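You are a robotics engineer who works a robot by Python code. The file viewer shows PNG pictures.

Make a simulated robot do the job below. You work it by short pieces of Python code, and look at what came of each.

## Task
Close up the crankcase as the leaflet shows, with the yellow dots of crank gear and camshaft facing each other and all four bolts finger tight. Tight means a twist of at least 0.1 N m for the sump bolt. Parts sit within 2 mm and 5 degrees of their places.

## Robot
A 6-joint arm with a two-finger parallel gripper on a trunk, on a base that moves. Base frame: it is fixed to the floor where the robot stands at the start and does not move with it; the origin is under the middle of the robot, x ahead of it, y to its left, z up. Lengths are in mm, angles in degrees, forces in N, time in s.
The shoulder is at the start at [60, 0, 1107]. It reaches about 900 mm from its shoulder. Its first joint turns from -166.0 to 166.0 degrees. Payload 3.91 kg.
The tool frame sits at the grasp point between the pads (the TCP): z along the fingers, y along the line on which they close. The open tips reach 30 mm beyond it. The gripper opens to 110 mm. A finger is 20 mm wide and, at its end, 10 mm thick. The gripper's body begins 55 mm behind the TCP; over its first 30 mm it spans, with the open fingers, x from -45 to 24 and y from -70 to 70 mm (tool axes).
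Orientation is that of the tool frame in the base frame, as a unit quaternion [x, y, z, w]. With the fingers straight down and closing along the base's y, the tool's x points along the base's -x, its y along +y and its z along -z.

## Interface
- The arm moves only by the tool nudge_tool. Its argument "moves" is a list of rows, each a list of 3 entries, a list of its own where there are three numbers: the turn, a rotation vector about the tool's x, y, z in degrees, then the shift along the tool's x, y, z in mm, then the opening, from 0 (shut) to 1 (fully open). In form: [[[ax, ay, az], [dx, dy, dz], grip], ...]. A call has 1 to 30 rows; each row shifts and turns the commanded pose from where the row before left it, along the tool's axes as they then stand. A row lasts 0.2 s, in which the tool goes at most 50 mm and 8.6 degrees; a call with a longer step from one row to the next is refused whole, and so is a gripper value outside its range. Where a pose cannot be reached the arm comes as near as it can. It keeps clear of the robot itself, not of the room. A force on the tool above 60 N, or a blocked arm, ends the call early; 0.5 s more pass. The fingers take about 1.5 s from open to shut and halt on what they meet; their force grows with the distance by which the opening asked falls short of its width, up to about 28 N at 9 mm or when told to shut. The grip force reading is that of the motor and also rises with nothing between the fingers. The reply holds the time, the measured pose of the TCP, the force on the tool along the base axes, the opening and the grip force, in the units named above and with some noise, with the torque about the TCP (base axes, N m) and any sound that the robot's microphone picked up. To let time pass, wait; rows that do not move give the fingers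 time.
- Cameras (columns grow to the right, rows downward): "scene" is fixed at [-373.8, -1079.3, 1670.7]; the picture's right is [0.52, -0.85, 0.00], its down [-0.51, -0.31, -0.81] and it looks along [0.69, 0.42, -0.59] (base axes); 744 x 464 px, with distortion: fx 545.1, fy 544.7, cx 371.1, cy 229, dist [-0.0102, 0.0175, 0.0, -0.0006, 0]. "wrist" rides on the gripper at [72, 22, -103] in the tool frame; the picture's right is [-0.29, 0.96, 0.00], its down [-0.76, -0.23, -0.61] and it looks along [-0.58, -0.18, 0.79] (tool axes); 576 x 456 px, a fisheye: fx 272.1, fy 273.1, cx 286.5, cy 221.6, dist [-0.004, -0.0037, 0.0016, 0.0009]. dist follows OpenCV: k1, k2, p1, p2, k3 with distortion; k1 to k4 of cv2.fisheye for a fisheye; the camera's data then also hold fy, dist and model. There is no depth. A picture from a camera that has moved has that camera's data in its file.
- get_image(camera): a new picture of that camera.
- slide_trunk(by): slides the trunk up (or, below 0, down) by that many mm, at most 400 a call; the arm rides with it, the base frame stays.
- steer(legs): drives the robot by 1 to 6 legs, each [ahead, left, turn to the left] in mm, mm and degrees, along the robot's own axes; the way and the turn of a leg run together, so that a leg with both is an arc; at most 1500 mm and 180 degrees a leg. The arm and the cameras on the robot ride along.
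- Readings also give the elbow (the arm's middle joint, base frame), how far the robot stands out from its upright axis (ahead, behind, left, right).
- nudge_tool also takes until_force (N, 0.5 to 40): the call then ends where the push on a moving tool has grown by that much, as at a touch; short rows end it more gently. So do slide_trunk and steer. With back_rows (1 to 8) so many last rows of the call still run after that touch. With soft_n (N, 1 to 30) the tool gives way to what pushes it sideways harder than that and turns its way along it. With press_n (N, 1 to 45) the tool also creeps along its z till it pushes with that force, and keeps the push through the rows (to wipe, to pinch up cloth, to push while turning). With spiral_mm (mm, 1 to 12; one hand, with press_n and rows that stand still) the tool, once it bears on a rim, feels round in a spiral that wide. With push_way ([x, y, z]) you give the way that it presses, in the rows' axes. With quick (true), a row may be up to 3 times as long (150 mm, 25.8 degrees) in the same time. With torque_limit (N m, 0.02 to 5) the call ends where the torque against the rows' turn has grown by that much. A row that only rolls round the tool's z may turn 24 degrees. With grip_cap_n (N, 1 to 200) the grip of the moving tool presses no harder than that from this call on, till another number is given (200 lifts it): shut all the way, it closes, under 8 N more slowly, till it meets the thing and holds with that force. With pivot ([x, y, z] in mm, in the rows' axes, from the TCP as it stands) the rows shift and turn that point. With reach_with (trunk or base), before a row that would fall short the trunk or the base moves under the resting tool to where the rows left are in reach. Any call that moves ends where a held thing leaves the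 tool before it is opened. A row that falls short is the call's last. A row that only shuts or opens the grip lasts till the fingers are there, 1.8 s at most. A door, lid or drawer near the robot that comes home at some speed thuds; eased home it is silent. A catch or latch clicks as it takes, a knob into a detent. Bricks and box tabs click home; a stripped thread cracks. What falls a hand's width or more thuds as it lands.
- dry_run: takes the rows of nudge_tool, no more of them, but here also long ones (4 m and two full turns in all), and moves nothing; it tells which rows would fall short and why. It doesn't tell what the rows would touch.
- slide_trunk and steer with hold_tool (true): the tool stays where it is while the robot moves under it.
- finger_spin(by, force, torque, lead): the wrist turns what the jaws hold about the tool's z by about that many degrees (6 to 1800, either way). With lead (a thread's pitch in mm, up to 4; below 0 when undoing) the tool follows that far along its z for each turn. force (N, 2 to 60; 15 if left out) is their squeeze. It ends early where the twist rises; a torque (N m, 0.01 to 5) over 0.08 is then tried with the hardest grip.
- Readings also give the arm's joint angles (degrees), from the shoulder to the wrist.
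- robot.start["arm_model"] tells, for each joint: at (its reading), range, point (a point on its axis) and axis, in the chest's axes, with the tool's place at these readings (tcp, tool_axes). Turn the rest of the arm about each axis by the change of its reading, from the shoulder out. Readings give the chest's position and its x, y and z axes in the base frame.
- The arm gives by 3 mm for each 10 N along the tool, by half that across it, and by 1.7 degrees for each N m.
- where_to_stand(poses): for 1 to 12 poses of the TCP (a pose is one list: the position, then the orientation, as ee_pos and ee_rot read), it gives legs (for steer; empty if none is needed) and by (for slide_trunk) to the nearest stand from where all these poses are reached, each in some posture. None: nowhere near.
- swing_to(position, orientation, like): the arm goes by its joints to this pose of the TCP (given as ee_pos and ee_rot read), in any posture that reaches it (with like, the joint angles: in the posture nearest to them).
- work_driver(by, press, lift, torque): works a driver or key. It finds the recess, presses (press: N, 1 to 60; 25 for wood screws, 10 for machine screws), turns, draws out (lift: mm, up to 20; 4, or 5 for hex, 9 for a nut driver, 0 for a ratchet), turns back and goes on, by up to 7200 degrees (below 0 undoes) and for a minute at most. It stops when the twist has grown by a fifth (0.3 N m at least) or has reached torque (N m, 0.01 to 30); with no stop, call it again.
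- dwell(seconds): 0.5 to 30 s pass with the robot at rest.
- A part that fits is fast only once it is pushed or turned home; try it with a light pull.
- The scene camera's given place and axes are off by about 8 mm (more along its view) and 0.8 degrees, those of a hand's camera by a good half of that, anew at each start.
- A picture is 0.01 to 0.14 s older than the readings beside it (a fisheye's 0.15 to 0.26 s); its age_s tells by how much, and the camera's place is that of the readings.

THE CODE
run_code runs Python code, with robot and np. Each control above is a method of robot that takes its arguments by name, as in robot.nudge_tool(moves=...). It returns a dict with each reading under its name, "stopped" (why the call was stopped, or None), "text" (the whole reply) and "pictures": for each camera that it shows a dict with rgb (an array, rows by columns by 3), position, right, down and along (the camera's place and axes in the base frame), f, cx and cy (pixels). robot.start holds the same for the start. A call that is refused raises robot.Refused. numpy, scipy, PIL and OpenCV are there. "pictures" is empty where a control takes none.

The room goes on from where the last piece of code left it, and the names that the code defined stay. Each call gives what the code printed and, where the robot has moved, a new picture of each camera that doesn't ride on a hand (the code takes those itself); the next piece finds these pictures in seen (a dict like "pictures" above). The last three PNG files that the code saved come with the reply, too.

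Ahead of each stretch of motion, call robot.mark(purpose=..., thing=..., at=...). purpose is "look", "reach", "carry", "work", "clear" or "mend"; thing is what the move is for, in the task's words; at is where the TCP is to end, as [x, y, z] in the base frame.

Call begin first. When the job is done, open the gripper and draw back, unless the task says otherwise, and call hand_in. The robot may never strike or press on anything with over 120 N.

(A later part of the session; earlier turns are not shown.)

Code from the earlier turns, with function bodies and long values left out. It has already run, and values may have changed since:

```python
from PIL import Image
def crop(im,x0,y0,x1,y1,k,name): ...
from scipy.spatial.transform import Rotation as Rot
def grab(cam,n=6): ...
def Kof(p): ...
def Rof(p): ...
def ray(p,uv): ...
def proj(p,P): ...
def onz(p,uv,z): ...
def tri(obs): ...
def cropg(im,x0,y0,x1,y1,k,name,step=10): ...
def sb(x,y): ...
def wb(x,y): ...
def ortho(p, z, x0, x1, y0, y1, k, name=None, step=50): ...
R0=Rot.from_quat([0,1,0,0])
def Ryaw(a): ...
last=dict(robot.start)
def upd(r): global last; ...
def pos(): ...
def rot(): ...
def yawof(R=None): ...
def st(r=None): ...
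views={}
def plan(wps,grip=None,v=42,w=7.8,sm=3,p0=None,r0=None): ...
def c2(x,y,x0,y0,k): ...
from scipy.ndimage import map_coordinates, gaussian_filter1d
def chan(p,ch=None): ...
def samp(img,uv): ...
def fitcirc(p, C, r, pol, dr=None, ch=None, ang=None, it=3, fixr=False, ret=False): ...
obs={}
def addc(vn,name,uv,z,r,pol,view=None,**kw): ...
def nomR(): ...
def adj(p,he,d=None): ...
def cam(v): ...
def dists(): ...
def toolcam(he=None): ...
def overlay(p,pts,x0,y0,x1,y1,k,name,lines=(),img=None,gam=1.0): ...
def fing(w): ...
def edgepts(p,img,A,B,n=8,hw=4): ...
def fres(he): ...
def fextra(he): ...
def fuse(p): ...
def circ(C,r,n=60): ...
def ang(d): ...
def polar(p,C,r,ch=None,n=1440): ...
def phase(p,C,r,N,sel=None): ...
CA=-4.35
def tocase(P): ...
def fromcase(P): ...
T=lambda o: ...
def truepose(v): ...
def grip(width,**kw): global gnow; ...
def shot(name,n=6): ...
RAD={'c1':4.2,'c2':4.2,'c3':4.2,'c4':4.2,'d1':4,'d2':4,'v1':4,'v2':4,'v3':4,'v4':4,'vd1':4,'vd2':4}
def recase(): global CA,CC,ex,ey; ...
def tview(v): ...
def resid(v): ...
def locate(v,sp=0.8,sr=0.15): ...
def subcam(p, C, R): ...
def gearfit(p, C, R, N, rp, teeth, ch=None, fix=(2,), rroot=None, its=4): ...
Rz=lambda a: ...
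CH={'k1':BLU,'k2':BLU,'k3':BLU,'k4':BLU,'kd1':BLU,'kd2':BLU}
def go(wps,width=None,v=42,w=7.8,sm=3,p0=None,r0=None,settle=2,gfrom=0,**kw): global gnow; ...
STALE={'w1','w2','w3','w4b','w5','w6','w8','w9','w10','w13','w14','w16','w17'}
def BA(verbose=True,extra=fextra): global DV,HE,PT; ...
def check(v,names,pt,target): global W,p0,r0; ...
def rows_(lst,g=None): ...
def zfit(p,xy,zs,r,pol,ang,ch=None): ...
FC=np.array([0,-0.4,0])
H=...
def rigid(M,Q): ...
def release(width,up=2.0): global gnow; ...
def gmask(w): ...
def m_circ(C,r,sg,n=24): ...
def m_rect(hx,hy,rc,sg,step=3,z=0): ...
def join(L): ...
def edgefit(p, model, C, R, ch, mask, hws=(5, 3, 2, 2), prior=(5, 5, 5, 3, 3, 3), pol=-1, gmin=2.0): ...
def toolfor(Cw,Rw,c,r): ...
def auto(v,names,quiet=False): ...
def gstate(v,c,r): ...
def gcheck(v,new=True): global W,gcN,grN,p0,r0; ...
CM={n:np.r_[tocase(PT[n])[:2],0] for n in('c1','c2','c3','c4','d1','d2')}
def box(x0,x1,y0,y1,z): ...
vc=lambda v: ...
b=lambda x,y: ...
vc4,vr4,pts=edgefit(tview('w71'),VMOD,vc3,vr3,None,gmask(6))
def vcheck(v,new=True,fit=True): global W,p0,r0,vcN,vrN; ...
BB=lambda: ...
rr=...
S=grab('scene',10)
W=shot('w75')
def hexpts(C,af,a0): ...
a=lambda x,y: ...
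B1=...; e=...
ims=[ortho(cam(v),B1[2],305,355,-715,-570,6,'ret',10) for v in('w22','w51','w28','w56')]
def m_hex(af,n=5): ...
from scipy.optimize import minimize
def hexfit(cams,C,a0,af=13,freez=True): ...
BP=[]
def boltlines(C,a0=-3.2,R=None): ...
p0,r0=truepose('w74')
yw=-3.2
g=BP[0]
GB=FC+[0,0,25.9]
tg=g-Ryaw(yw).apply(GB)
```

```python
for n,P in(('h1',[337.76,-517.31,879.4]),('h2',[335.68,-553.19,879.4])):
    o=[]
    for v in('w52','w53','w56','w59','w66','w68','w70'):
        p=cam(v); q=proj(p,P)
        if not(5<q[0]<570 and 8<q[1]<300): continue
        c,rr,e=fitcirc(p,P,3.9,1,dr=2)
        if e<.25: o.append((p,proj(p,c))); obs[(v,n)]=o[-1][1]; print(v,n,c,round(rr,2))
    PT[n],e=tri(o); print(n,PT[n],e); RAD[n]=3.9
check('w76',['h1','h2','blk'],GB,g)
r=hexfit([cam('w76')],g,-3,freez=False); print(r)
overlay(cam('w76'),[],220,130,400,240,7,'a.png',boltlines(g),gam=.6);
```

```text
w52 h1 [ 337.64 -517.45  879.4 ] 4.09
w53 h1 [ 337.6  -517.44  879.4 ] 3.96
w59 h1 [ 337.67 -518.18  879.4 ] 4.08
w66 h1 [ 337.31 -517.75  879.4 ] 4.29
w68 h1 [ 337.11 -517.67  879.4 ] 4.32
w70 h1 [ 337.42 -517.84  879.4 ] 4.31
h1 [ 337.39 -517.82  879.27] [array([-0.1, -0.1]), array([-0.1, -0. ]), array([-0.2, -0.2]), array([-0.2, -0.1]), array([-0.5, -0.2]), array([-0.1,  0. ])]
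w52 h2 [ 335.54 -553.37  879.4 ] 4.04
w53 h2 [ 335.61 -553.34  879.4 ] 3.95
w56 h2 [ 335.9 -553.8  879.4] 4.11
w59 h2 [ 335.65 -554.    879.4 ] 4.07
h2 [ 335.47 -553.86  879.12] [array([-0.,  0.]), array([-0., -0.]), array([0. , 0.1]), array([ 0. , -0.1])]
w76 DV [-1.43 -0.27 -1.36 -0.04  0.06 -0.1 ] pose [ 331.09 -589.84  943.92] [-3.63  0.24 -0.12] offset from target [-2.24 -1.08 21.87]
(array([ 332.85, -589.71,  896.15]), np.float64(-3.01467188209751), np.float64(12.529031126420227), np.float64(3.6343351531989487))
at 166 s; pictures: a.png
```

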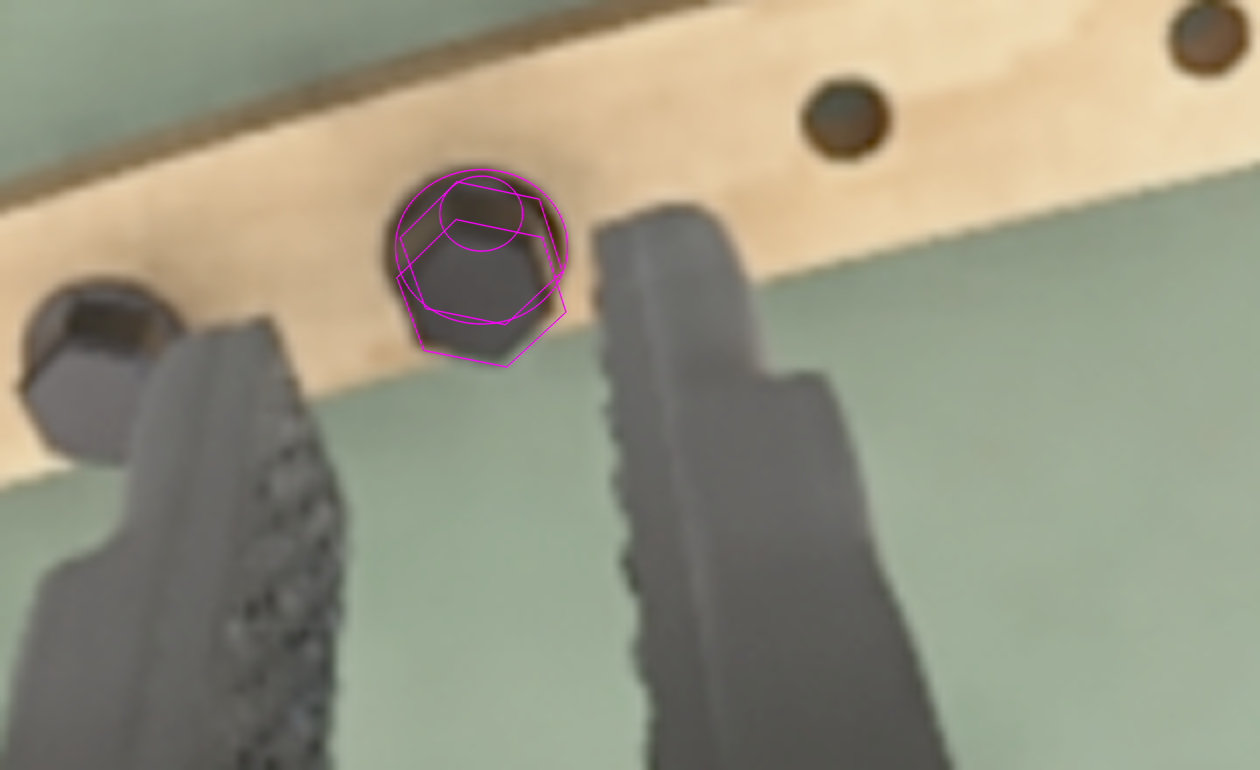

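```python
A=[];b=[]
for v in DV:
    if v in STALE or sum(k[0]==v for k in obs)<3: continue
    Rm=Rot.from_quat(views[v]['tq']).as_matrix(); P=views[v]['tp']-[420,-300,950]
    for k in range(2):
        A.append(np.r_[Rm[k,:2],k==0,k==1,P[k]/100,(-P[1] if k==0 else P[0])/100]); b.append(-DV[v][k])
A=np.array(A,float);b=np.array(b); x,*_=np.linalg.lstsq(A,b,rcond=None); res=b-A@x
print(x,np.std(res),np.sqrt(np.diag(np.linalg.inv(A.T@A)))*np.std(res))
```

```text
[-0.71 -0.21 -0.46  0.17 -0.01  0.1 ] 0.6164705040035685 [0.15 0.15 0.15 0.15 0.04 0.04]
at 166 s; pictures: none, as the robot has not moved
```

```python
FC=np.array([-0.9,-0.35,0]); GB=FC+[0,0,26.2]
g=np.array([332.9,-589.65,896.15]); yw=-3.1
tg=g-Ryaw(yw).apply(GB)
go([(tg+[0,0,11],yw),(tg,yw)],24,v=10,sm=2,p0=p0,r0=r0)
check('w77',['h1','h2','blk'],GB,g)
r=hexfit([cam('w77')],g,-3,af=12.6,freez=False); print(r); print('head in tool',r0.inv().apply(r[0]-p0))
overlay(cam('w77'),[],220,130,400,240,7,'a.png',boltlines(g),gam=.6);
```

```text
t 166.9 pos [333.8, -588.2, 922.3] ypr [-3.09 -0.24  0.22] F [-0.2, 0.4, -0.5] T [-0.01, -0.02, 0.02] w 23.9 ff 0.0 stop None
    ['mean force: [0.0, 0.25, -0.04]', "joints allow a turn about the tool's z of: [210.0, -130.0]"]
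w77 DV [-0.39  0.47  0.31  0.03  0.01 -0.05] pose [ 333.29 -587.5   923.01] [-3.12 -0.23  0.25] offset from target [1.37 1.87 0.66]
(array([ 332.81, -589.72,  896.15]), np.float64(-3.1404114783345976), np.float64(12.645707739702093), np.float64(3.705189566052966))
head in tool [ 0.46 -2.37 26.85]
at 167 s; pictures: scene, a.png
```

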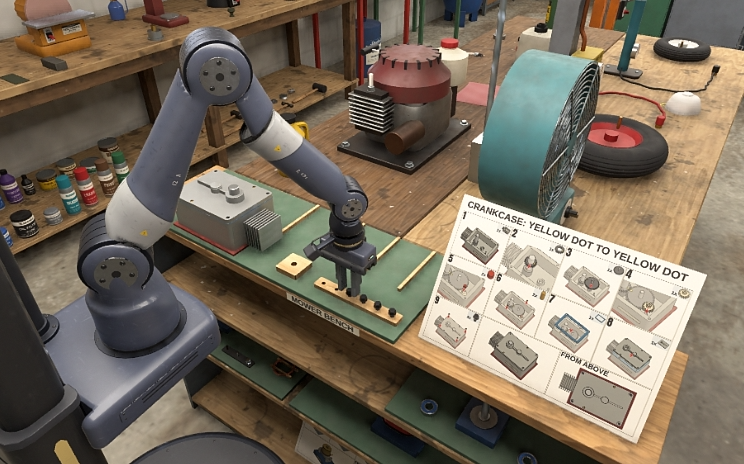

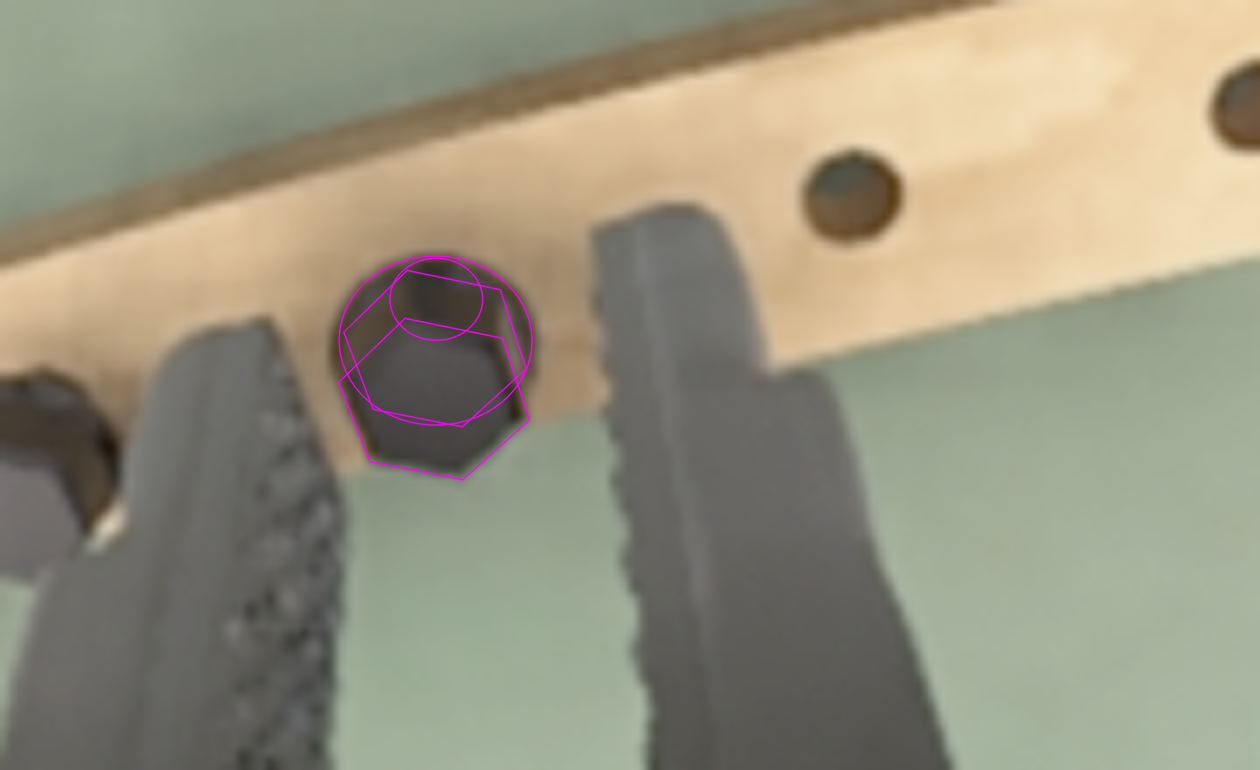

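```python
def trim(pt,target,k=0.8,dz=0,settle=0,**kw):
    d=(target-(p0+r0.apply(pt)))*[k,k,1]+[0,0,dz]
    return go([(p0+d,None)],v=3,sm=1,p0=p0,r0=r0,settle=settle,**kw)
trim(GB,r[0]); grip(0)
check('w78',['h1','h2','blk'],GB,g)
bt=r0.inv().apply(g-p0); print(bt)
def flangefit(v,bt):
    return fitcirc(tview(v),np.array(bt)+[0,0,8.9],8,1,ang=np.arange(-40,45,4),dr=1.8,fixr=True)
print(flangefit('w77',[0.46,-2.37,26.85]),flangefit('w78',bt))
overlay(tview('w78'),[],245,135,330,225,10,'a.png',boltlines(bt,0,R0),gam=.6);
```

```text
t 167.4 pos [334.0, -589.3, 922.8] ypr [-3.09 -0.24  0.22] F [0.1, 0.4, 0.5] T [-0.01, 0.0, 0.0] w 23.9 ff 0.1 stop None
    ["joints allow a turn about the tool's z of: [210.0, -130.0]"]
t 168.2 pos [333.4, -590.0, 921.5] ypr [-3.09 -0.24  0.22] F [0.5, 0.0, -0.3] T [0.0, 0.01, -0.01] w 12.1 ff 27.8 stop None
    ['mean force: [0.03, -0.32, -0.01]', "joints allow a turn about the tool's z of: [210.0, -130.0]"]
w78 DV [-0.68  0.84  0.02  0.01  0.02 -0.02] pose [ 332.52 -588.84  922.27] [-3.08 -0.25  0.21] offset from target [ 0.61  0.51 -0.08]
[-0.32 -0.89 26.12]
(array([ 0.63, -2.33, 35.75]), 8, np.float64(0.072174546182798)) (array([-0.16, -0.3 , 35.02]), 8, np.float64(0.09236256023547908))
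at 168 s; pictures: scene, a.png
```

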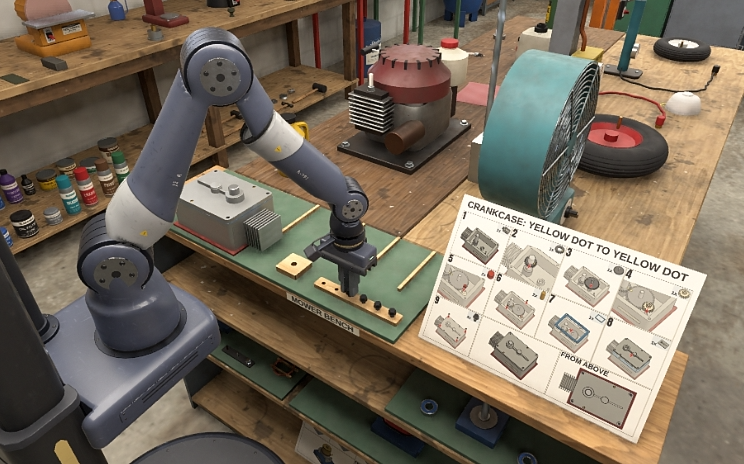

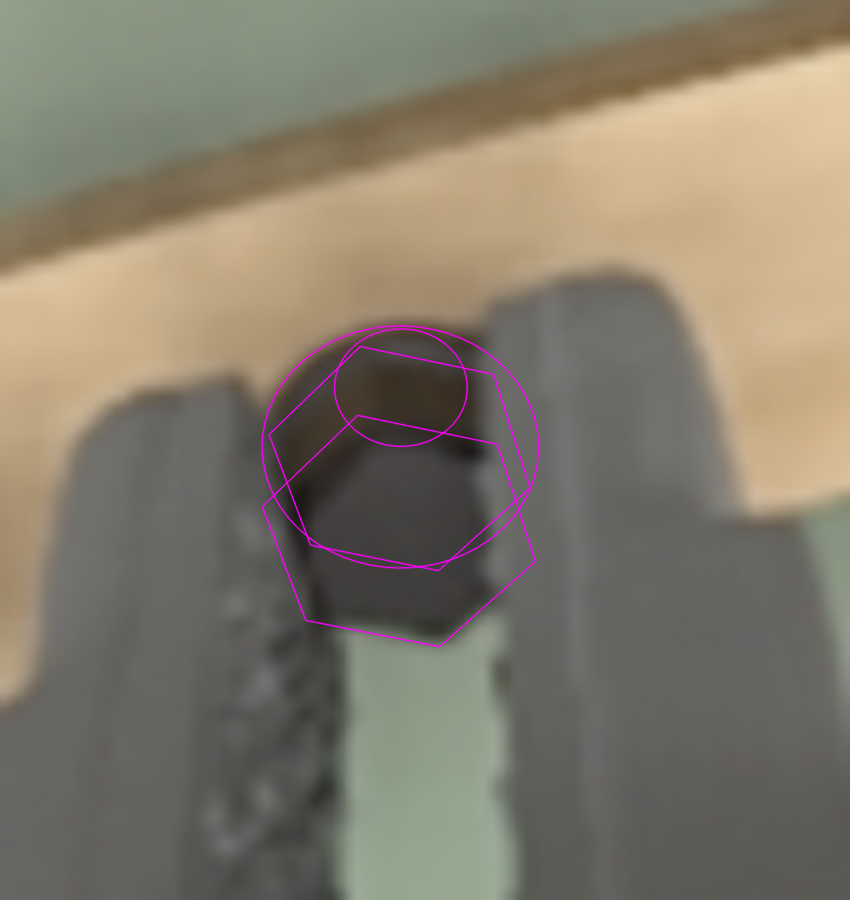

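```python
for k in '1234': PT['L'+k]=fromcase(CM['c'+k]+[0.05,0.2,10.8]); RAD['L'+k]=4.35
def carry_bolt(k,name,via):
    global H,BT,yw,tg
    H=PT['L'+k]; BT=np.array([bt[0],-0.35,bt[2]+26.6]); yw=CA
    tg=H-Ryaw(yw).apply(BT)
    robot.mark(purpose='carry',thing=name,at=(tg-[0,0,11]).tolist())
    go([(p0+[0,0,70],None),(via,None),(tg+[0,-15,55],yw),(tg+[0,0,17],yw)],p0=p0,r0=r0,settle=3)
carry_bolt('2','first sump bolt',[385,-400,1080])
check('w79',['L1','L2','L3','L4'],BT,H)
cropg(W['rgb'],0,0,576,456,2.4,'a.png',20)
overlay(cam('w79'),[],245,120,330,210,10,'b.png',[circ(H,4.35),circ(p0+r0.apply(BT),3.3)],gam=.6);
```

```text
t 173.3 pos [471.4, -75.6, 1032.2] ypr [-4.24  0.02 -0.57] F [0.6, 0.4, 0.1] T [0.01, -0.02, 0.01] w 12.1 ff 28.1 stop None
    ['mean force: [-0.36, -0.19, -0.01]', "joints allow a turn about the tool's z of: [140.0, -200.0]"]
w79 L1 [0.55 1.16 0.  ] r 3.05 e 0.55 REJECTED
w79 DV [ 0.    1.02 -0.82  0.07  0.03  0.14] pose [ 471.61  -74.47 1030.72] [-4.1   0.03 -0.49] offset from target [-2.87  2.6  12.92]
at 173 s; pictures: scene, a.png, b.png
```

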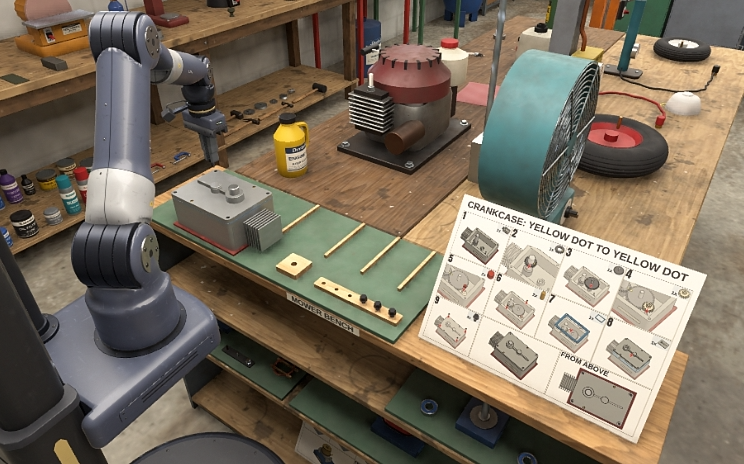

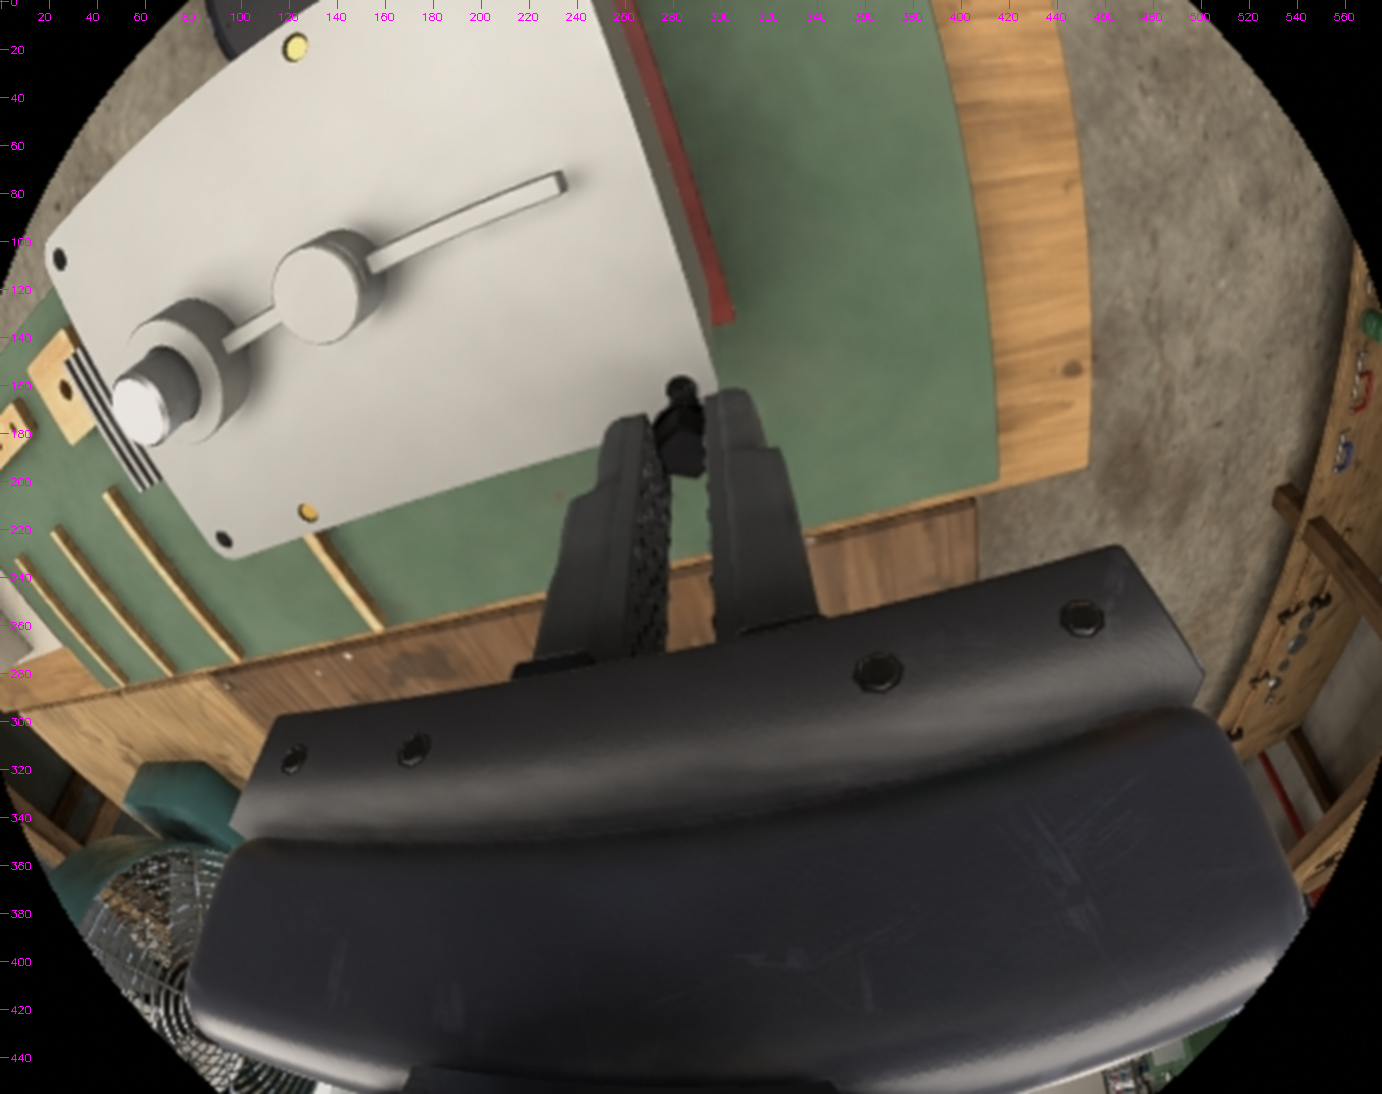

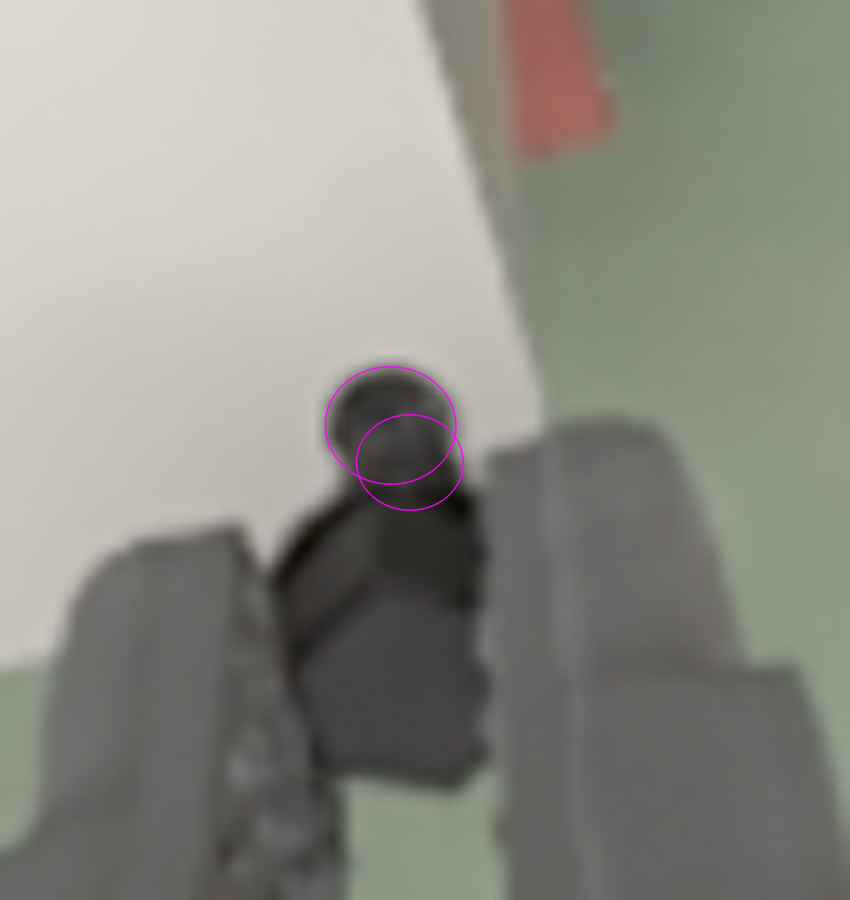

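```python
def halfR(k=0.6):
    Rt=Ryaw(yawof(r0)[0]); return Rot.from_rotvec((Rt*r0.inv()).as_rotvec()*k)*r0
def approach(v,names,k=0.75,h=3.5):
    Rt=halfR(); cur=p0+r0.apply(BT); t=H+(cur-H)*[1-k,1-k,0]-Rt.apply(BT)
    go([(t+[0,0,h+4],Rt),(t+[0,0,h],Rt)],v=6,sm=2,p0=p0,r0=r0)
    check(v,names,BT,H)
def insert(v,names,k=0.9,f=6):
    cur=p0+r0.apply(BT); t=H+(cur-H)*[1-k,1-k,0]-r0.apply(BT)
    go([(t+[0,0,1.3],None),(t+[0,0,-19],None)],v=2,sm=1,p0=p0,r0=r0,until_force=f)
    check(v,names,BT,H)
approach('w80',['L3','L4']); insert('w81',['L3','L4'])
A=overlay(cam('w80'),[],245,130,330,220,7,None,[circ(H,4.35)],gam=.6);B=overlay(cam('w81'),[],245,130,330,220,7,None,[circ(H,4.35)],gam=.6)
Image.fromarray(np.hstack([A,B])).save('a.png')
```

```text
t 174.3 pos [473.9, -78.8, 1023.4] ypr [-4.13 -0.01  0.23] F [0.3, -0.5, 0.4] T [0.0, -0.01, 0.03] w 12.1 ff 28.1 stop None
    ['mean force: [-0.16, 0.1, -0.35]', "joints allow a turn about the tool's z of: [140.0, -200.0]"]
w80 DV [ 0.24  0.23 -0.37  0.05 -0.03  0.02] pose [ 473.71  -78.44 1022.78] [-4.18 -0.05  0.22] offset from target [-0.69 -0.72  4.97]
t 177.4 pos [475.4, -77.3, 1005.4] ypr [-4.13 -0.12  0.22] F [0.0, -1.1, 0.2] T [-0.06, 0.0, 0.0] w 12.1 ff 27.8 stop stopped in row 13: the force on the tool changed by as much as was asked; the commanded pose now lies on the row's line, as far along as the tool got
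    ["joints allow a turn about the tool's z of: [140.0, -200.0]", "stopped in row 13: the force on the tool changed by as much as was asked; the commanded pose now lies on the row's line, as far along as the tool got"]
w81 L4 [-1.67 -0.75  0.  ] r 5.49 e 0.39 REJECTED
w81 DV [-0.28  0.04 -0.16  0.02  0.01 -0.03] pose [ 474.44  -77.21 1005.45] [-4.24 -0.11  0.23] offset from target [  0.09   0.53 -12.35]
at 177 s; pictures: scene, a.png
```

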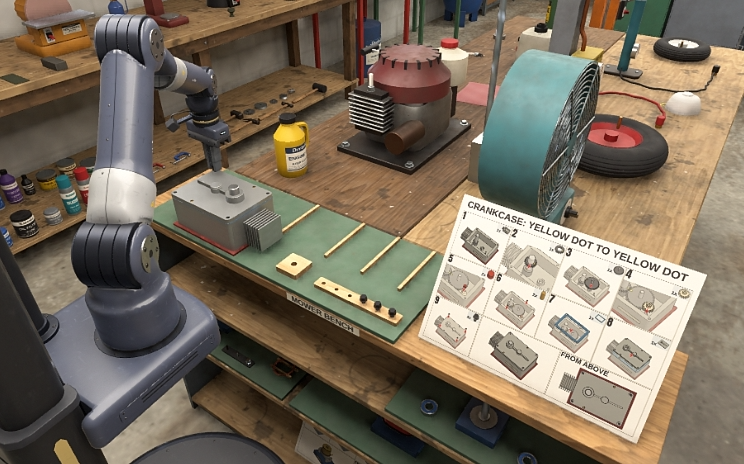

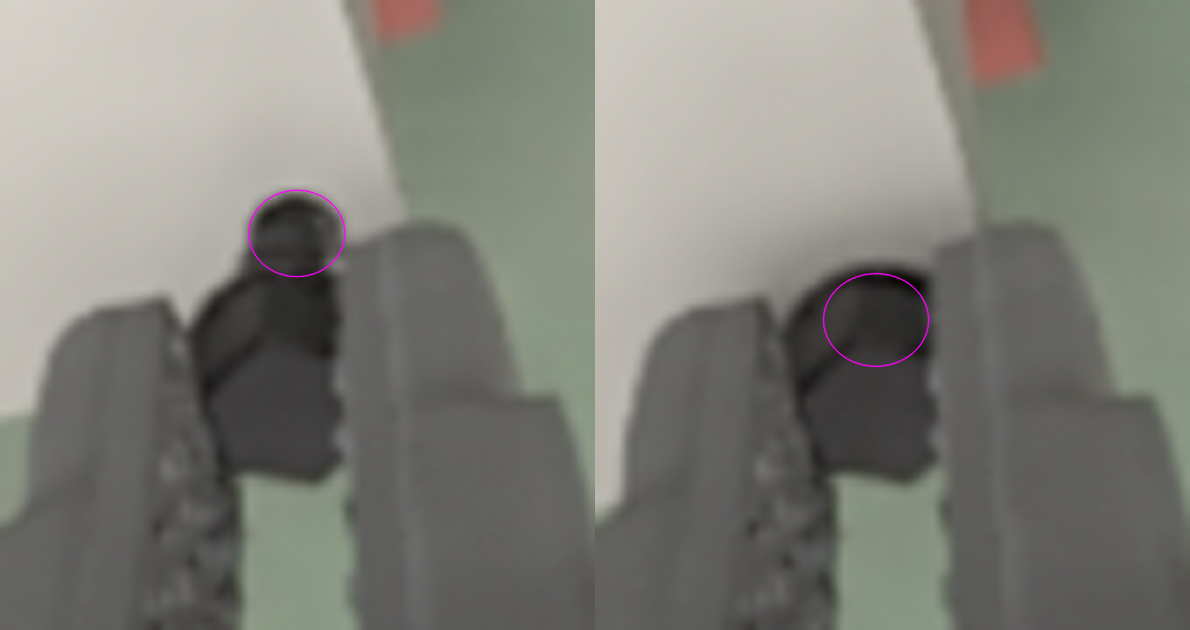

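```python
robot.mark(purpose='work',thing='first sump bolt',at=(p0-[0,0,5]).tolist())
r=upd(robot.finger_spin(by=720,force=15,torque=0.18,lead=1.25)); print(r['text']); st()
gnow=last['gripper_width']/110
W=shot('w82')
cropg(W['rgb'],0,0,576,456,2.4,'a.png',20)
overlay(cam('w82'),[],240,130,335,225,9,'b.png',[],gam=.6);
```

```text
t: 207.0
ee_pos: [474.2, -77.2, 1004.2]
ee_rot: [0.038, 0.999, 0.001, 0.003]
wrist_force: [0.6, 0.0, -0.2]
mean force: [-0.04, -0.04, -0.39]
torque: [-0.03, 0.02, -0.02]
gripper_width: 20.0
finger_force: 0.1
joint angles: [-29.2, 44.8, 0.0, 71.5, -0.1, 63.2, 33.3]
elbow: [221.9, -220.2, 1386.6]
trunk travel left (down, up): [-547.0, 43.0]
robot x, y, heading: [-44.9, -332.5, -0.6]
stands out: [572.0, 296.0, 314.0, 296.0]
chest position: [-45.2, -330.8, 1105.8]
chest axes: [[1.0, -0.0055, -0.0008], [0.0055, 1.0, -0.001], [0.0008, 0.001, 1.0]]
fingers rolled: 720.0
strokes: 6
t 207.0 pos [474.2, -77.2, 1004.2] ypr [-4.36 -0.35  0.1 ] F [0.6, 0.0, -0.2] T [-0.03, 0.02, -0.02] w 20.0 ff 0.1 stop None
    ['mean force: [-0.04, -0.04, -0.39]', 'fingers rolled: 720.0', 'strokes: 6']
at 207 s; pictures: scene, a.png, b.png
```

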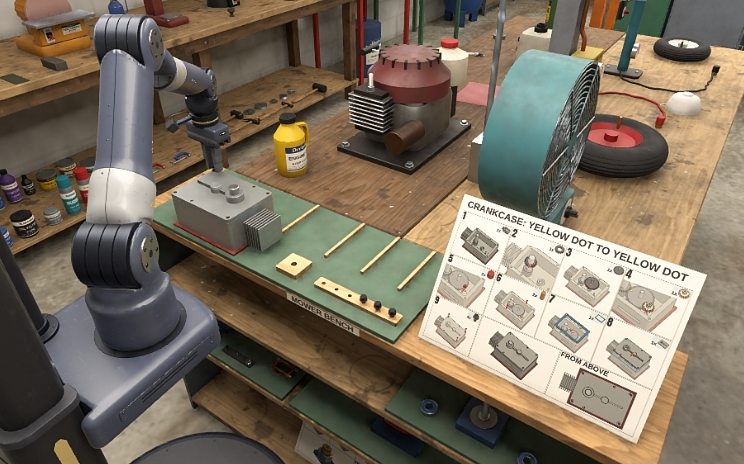

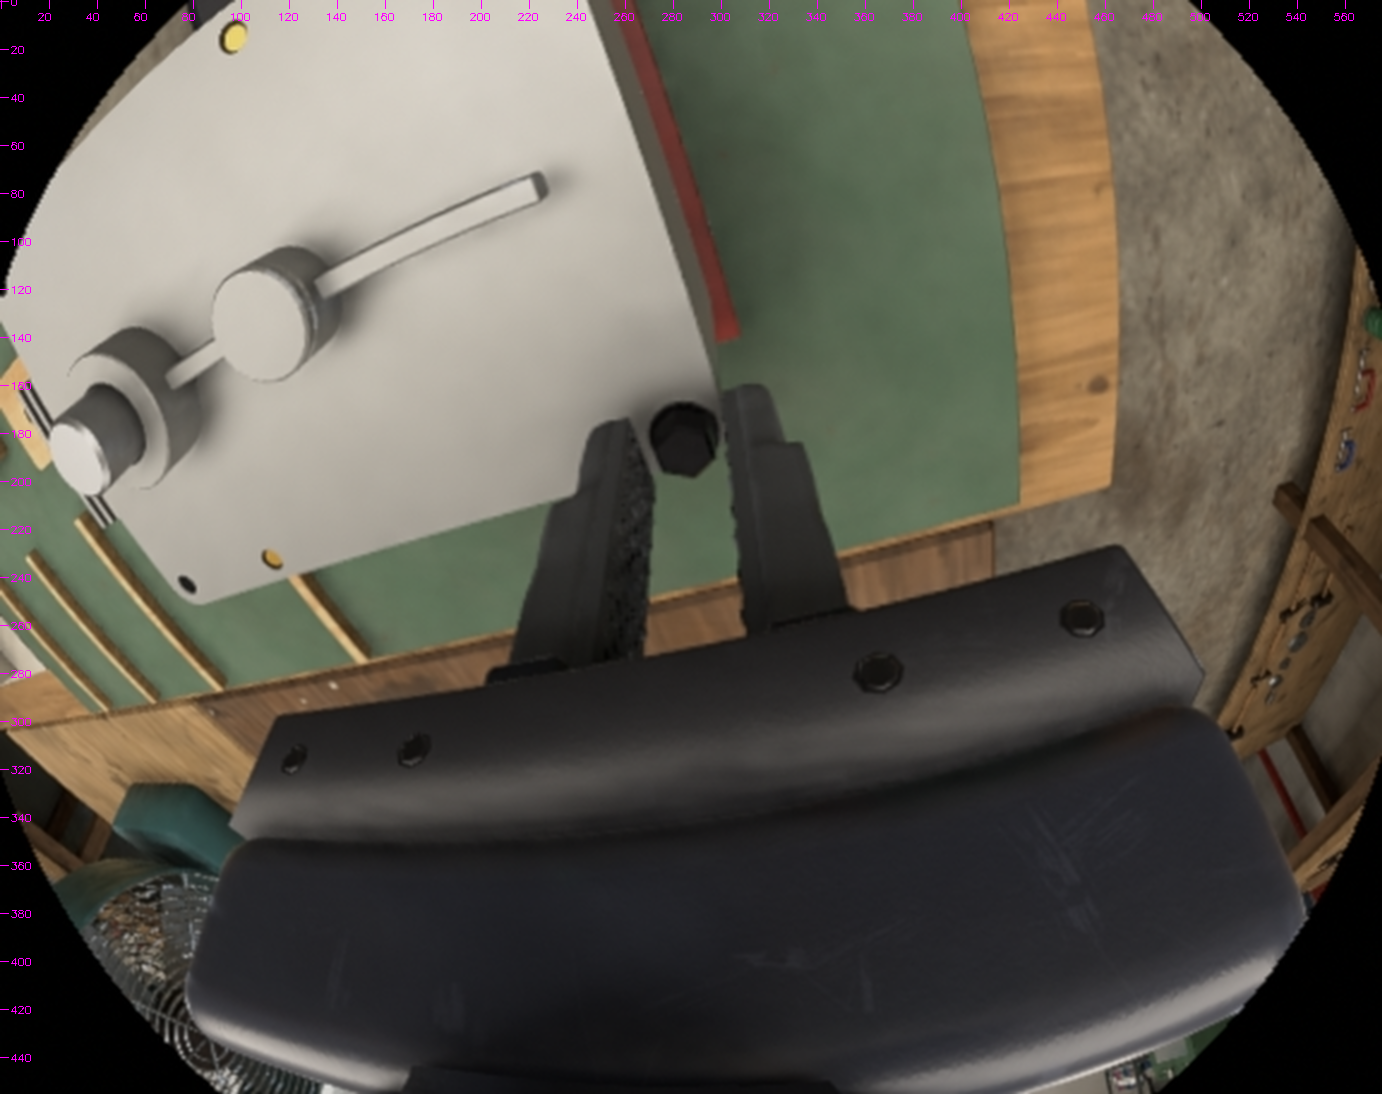

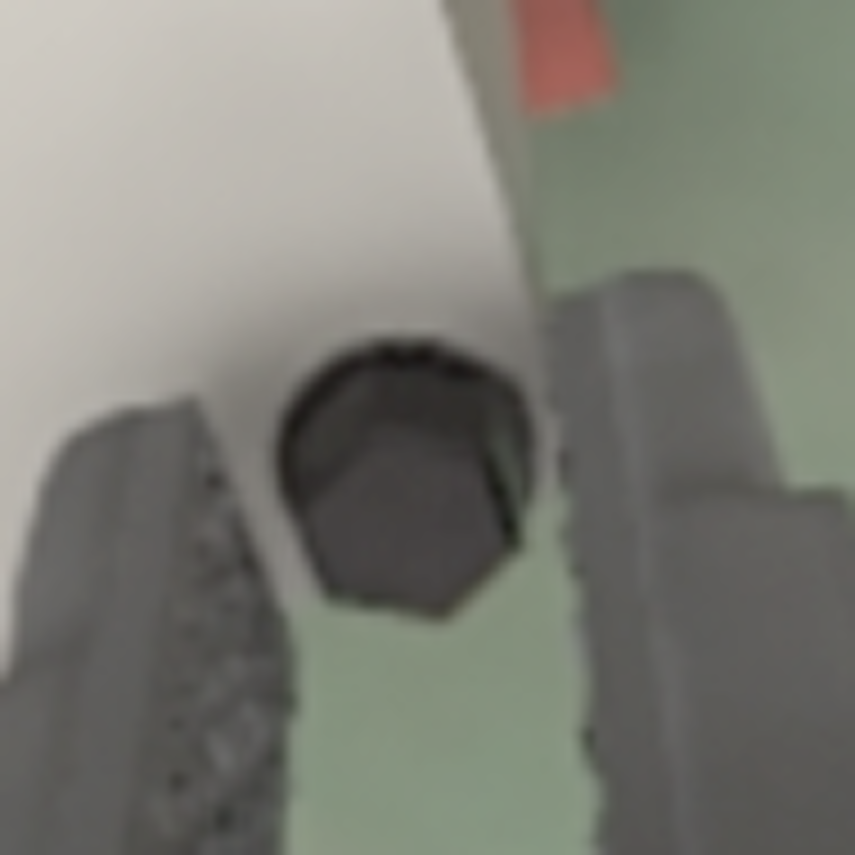

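```python
for k in('d1','d2'): PT['L'+k]=fromcase(CM[k]+[0.05,0.2,10.8]); RAD['L'+k]=4.15; CH['L'+k]=[0,0,1]
COV=join([m_rect(74.8,104.8,12,1,4)])
def bheight(v,H,names):
    global p0,r0
    auto(v,names,True); p0,r0=truepose(v); p=cam(v); a0=ang(p['position']-H)
    c,rr,e=fitcirc(p,H+[0,0,2],8,1,ang=np.arange(a0-60,a0+(60 if views[v]['w']>17 else 60),4),dr=2.5,fixr=True)
    d=c-p['position']; t=((H-p['position'])[:2]@d[:2])/(d[:2]@d[:2]); X=p['position']+t*d
    print(v,'pose',p0,yawof(r0),'axis off',(p0+r0.apply(FC+[0,0,30])-H)[:2],'flange over cover %.2f'%(X[2]-H[2]),'side miss',(X-H)[:2],'e %.2f'%e,'tips over cover %.2f'%(p0[2]-32.4-H[2]))
    return X[2]-H[2]
auto('w79',['L3','L4','Ld1','Ld2','shaft']); resid('w79')
for v in('w81','w82'): bheight(v,H,['L3','Ld1','Ld2','shaft']); resid(v)
```

```text
w79 L3 [ 0.04 -0.04  0.  ] r 4.10 e 0.11 
w79 L4 [-0.03 -0.1   0.  ] r 4.24 e 0.12 
w79 Ld1 [0.04 0.06 0.  ] r 4.26 e 0.08 
w79 Ld2 [-0.06  0.04  0.  ] r 4.13 e 0.19 
w79 shaft [0.05 0.38 0.  ] r 11.02 e 0.38 REJECTED
w79 {'L2': [0.05, -0.04], 'L3': [0.01, -0.04], 'L4': [0.06, -0.03], 'Ld1': [-0.09, 0.02], 'Ld2': [0.02, 0.07]}
w81 pose [ 474.15  -77.86 1005.39] [-4.13 -0.13  0.31] axis off [ 0.34 -0.22] flange over cover 4.95 side miss [-0.15 -0.4 ] e 0.42 tips over cover 7.90
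w81 {'L3': [0.1, -0.02], 'Ld1': [0.0, 0.08], 'Ld2': [0.07, -0.01], 'shaft': [-0.24, -0.06]}
w82 pose [ 473.76  -77.21 1003.94] [-4.29 -0.32  0.21] axis off [0.05 0.38] flange over cover 2.54 side miss [-0.07 -0.19] e 0.15 tips over cover 6.45
w82 {'L3': [0.1, -0.05], 'Ld1': [0.01, 0.06], 'Ld2': [0.12, 0.01], 'shaft': [-0.27, -0.03]}
at 207 s; pictures: none, as the robot has not moved
```

```python
r=upd(robot.finger_spin(by=1200,force=15,torque=0.18,lead=1.25)); st()
gnow=last['gripper_width']/110
W=shot('w83'); bheight('w83',H,['L3','Ld1','Ld2','shaft'])
cropg(W['rgb'],0,0,576,456,2,'a.png',20)
overlay(cam('w83'),[],240,130,335,225,7,'b.png',[],gam=.6);
```

```text
t 246.6 pos [475.0, -77.8, 1003.3] ypr [41.69  0.21 -0.08] F [-0.2, -1.0, 0.4] T [0.0, 0.01, 0.03] w 21.0 ff 0.1 stop the twist at the wrist rose to the torque asked for
    ['mean force: [-0.28, 0.36, 0.02]', 'fingers rolled: 730.0', 'strokes: 8', 'stopped: the twist at the wrist rose to the torque asked for']
w83 Ld1 [-1.1   0.39  0.  ] r 5.34 e 0.62 REJECTED
w83 shaft [-1.08 -0.61  0.  ] r 10.68 e 0.76 REJECTED
w83 pose [ 474.28  -79.17 1002.36] [41.59  0.24 -0.07] axis off [ 0.32 -0.98] flange over cover 0.37 side miss [ 0.19 -0.41] e 0.04 tips over cover 4.87
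at 247 s; pictures: scene, a.png, b.png
```

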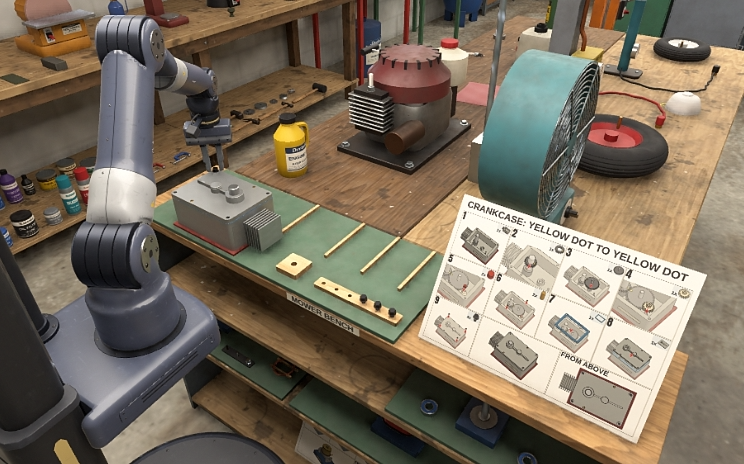

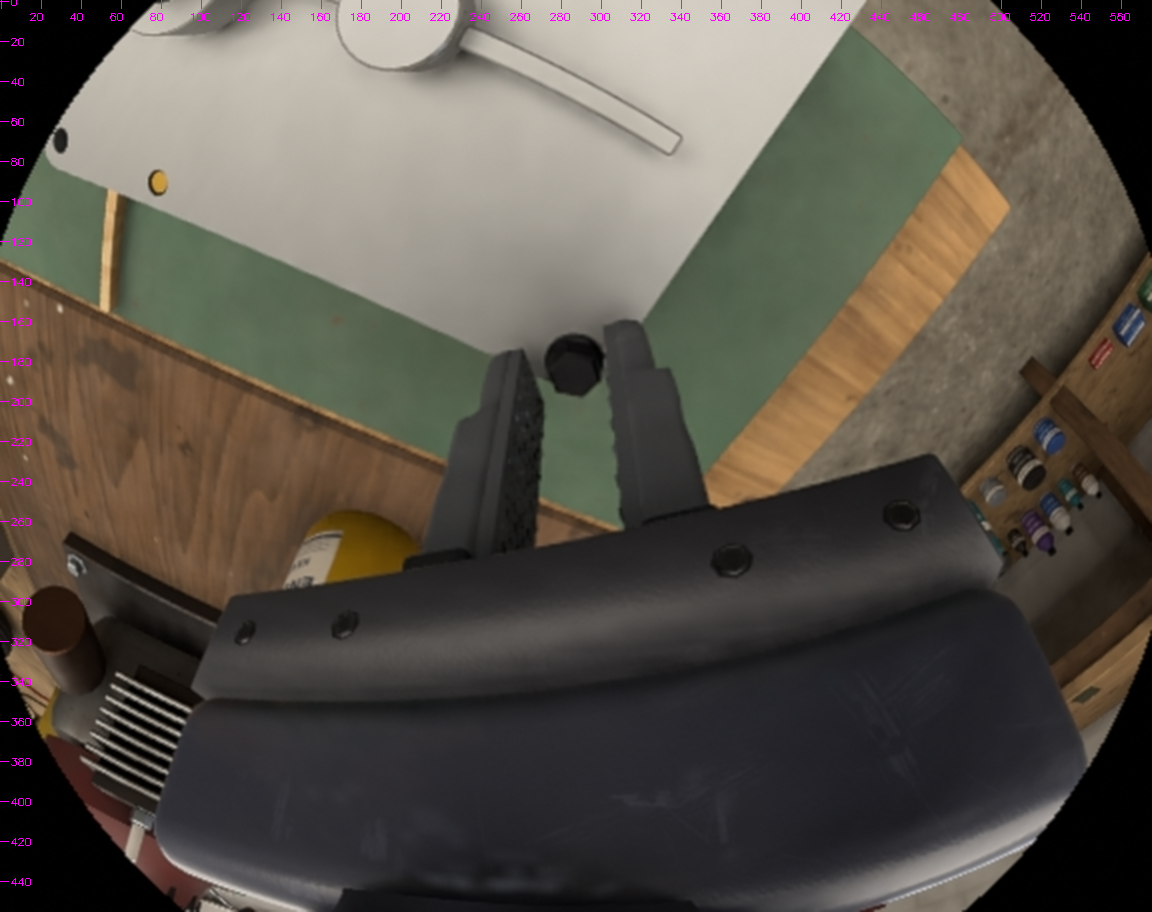

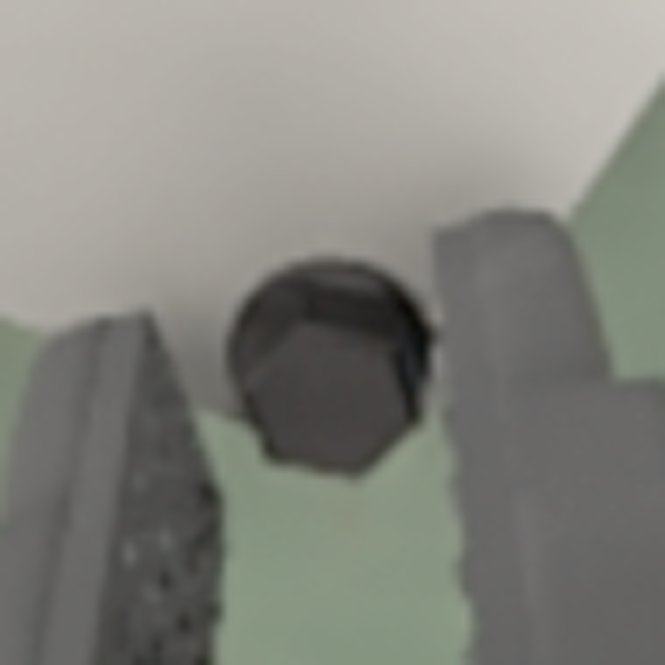

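```python
def fetch_bolt(i,name,prev,via,v):
    global g,yw,tg,bt
    robot.mark(purpose='clear',thing=prev,at=(p0+[0,0,60]).tolist())
    g=BP[i]+[-0.35,-0.45,0]; g[2]=896.15; yw=-3.1; tg=g-Ryaw(yw).apply(GB)
    robot.mark(purpose='reach',thing=name,at=tg.tolist())
    go([(p0+[0,0,62],None)]+via+[(tg+[2,25,80],yw),(tg+[0,0,16],yw)],24,p0=p0,r0=r0,gfrom=2)
    check(v+'a',['h1','h2','blk'],GB,g)
    r=hexfit([cam(v+'a')],g,-3,af=12.6,freez=False); print(r)
    if r[3]<3 or np.linalg.norm(r[0]-g)>1.5: print('bolt not as expected'); return False
    g=r[0]; Rt=halfR(); t=g+(p0+r0.apply(GB)-g)*[.35,.35,0]-Rt.apply(GB)
    go([(t+[0,0,9],Rt),(t,Rt)],v=9,sm=2,p0=p0,r0=r0)
    check(v+'b',['h1','h2','blk'],GB,g)
    r=hexfit([cam(v+'b')],g,-3,af=12.6,freez=False); print(r)
    if r[3]<3 or np.linalg.norm(r[0]-g)>1.5: print('bolt not as expected'); return False
    g=r[0]; d=p0+r0.apply(GB)-g
    if abs(d[0])>0.8 or abs(d[1])>1.0 or abs(d[2])>0.9: trim(GB,g)
    grip(0); check(v+'c',['h1','h2','blk'],GB,g)
    bt=r0.inv().apply(g-p0); f=flangefit(v+'c',bt); print(bt,f); bt[0]=f[0][0]-0.15
    return 11.5<last['gripper_width']<12.8
ok=fetch_bolt(1,'second sump bolt','first sump bolt',[([430,-260,1066],15)],'b2')
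overlay(cam(list(views)[-1]),[],220,130,400,240,6,'a.png',boltlines(g),gam=.6);
if ok:
    carry_bolt('4','second sump bolt',[331,-470,1070])
    check('b2d',['L1','L3','Ld1','Ld2','shaft','blk'],BT,H)
    cropg(W['rgb'],0,0,576,456,2,'b.png',20)
    overlay(cam('b2d'),[],245,120,330,210,8,'c.png',[circ(H,4.35),circ(p0+r0.apply(BT),3.5)],gam=.6);
```

```text
t 251.7 pos [333.8, -624.9, 935.0] ypr [-2.86 -0.35  0.11] F [-0.4, 0.2, -0.3] T [0.02, -0.02, -0.01] w 24.1 ff 0.2 stop None
    ['mean force: [-0.13, 0.02, -0.04]', "joints allow a turn about the tool's z of: [210.0, -130.0]"]
b2a DV [-0.45  0.32  0.69  0.11  0.01 -0.03] pose [ 333.12 -624.9   936.08] [-2.93 -0.24  0.17] offset from target [ 3.4   0.09 13.73]
(array([ 331.33, -625.8 ,  896.15]), np.float64(-0.6824786852061351), np.float64(11.712213192766171), np.float64(3.2683255997143483))
t 252.8 pos [331.2, -625.2, 923.1] ypr [-2.86 -0.35  0.11] F [-0.3, -0.1, -0.7] T [0.0, -0.02, 0.0] w 24.1 ff 0.0 stop None
    ['mean force: [-0.14, 0.31, -0.19]', "joints allow a turn about the tool's z of: [210.0, -130.0]"]
b2b DV [-0.82  0.34  0.53  0.1   0.01  0.02] pose [ 330.61 -624.61  922.93] [-2.91 -0.3   0.2 ] offset from target [0.3  0.89 0.58]
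(array([ 330.57, -625.59,  896.15]), np.float64(-4.417219301629459), np.float64(12.65420558993722), np.float64(3.5922638303415058))
t 253.3 pos [331.4, -624.5, 922.4] ypr [-2.86 -0.35  0.11] F [-0.2, 0.3, -0.9] T [0.02, -0.04, -0.04] w 24.1 ff 0.1 stop None
    ["joints allow a turn about the tool's z of: [210.0, -130.0]"]
t 254.1 pos [331.4, -625.1, 923.0] ypr [-2.98  0.12 -0.11] F [1.0, 0.3, 0.1] T [-0.02, 0.0, 0.01] w 12.0 ff 27.8 stop None
    ['mean force: [-0.13, -0.07, 0.39]', "joints allow a turn about the tool's z of: [210.0, -130.0]"]
b2c DV [-0.78  0.37 -0.18 -0.    0.02 -0.02] pose [ 330.44 -625.13  923.44] [-2.97  0.21 -0.12] offset from target [0.65 0.   1.08]
[-0.26 -0.39 27.29] (array([-0.14, -0.48, 36.19]), 8, np.float64(0.054533967942900774))
t 258.4 pos [330.4, -257.8, 1036.3] ypr [-3.9  -0.34 -0.01] F [-0.5, -0.3, 0.1] T [0.01, -0.01, 0.02] w 12.0 ff 27.8 stop None
    ['mean force: [0.07, -0.04, -0.25]', "joints allow a turn about the tool's z of: [150.0, -190.0]"]
b2d L3 [-1.24 -1.07  0.  ] r 4.37 e 0.60 REJECTED
b2d Ld2 [ 2.6  -0.43  0.  ] r 3.10 e 0.24 REJECTED
b2d DV [ 0.48  0.78 -0.33 -0.14 -0.    0.08] pose [ 330.02 -258.1  1036.02] [-3.86 -0.27 -0.2 ] offset from target [-0.94 -1.04 17.04]
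at 258 s; pictures: scene, a.png, b.png, c.png
```

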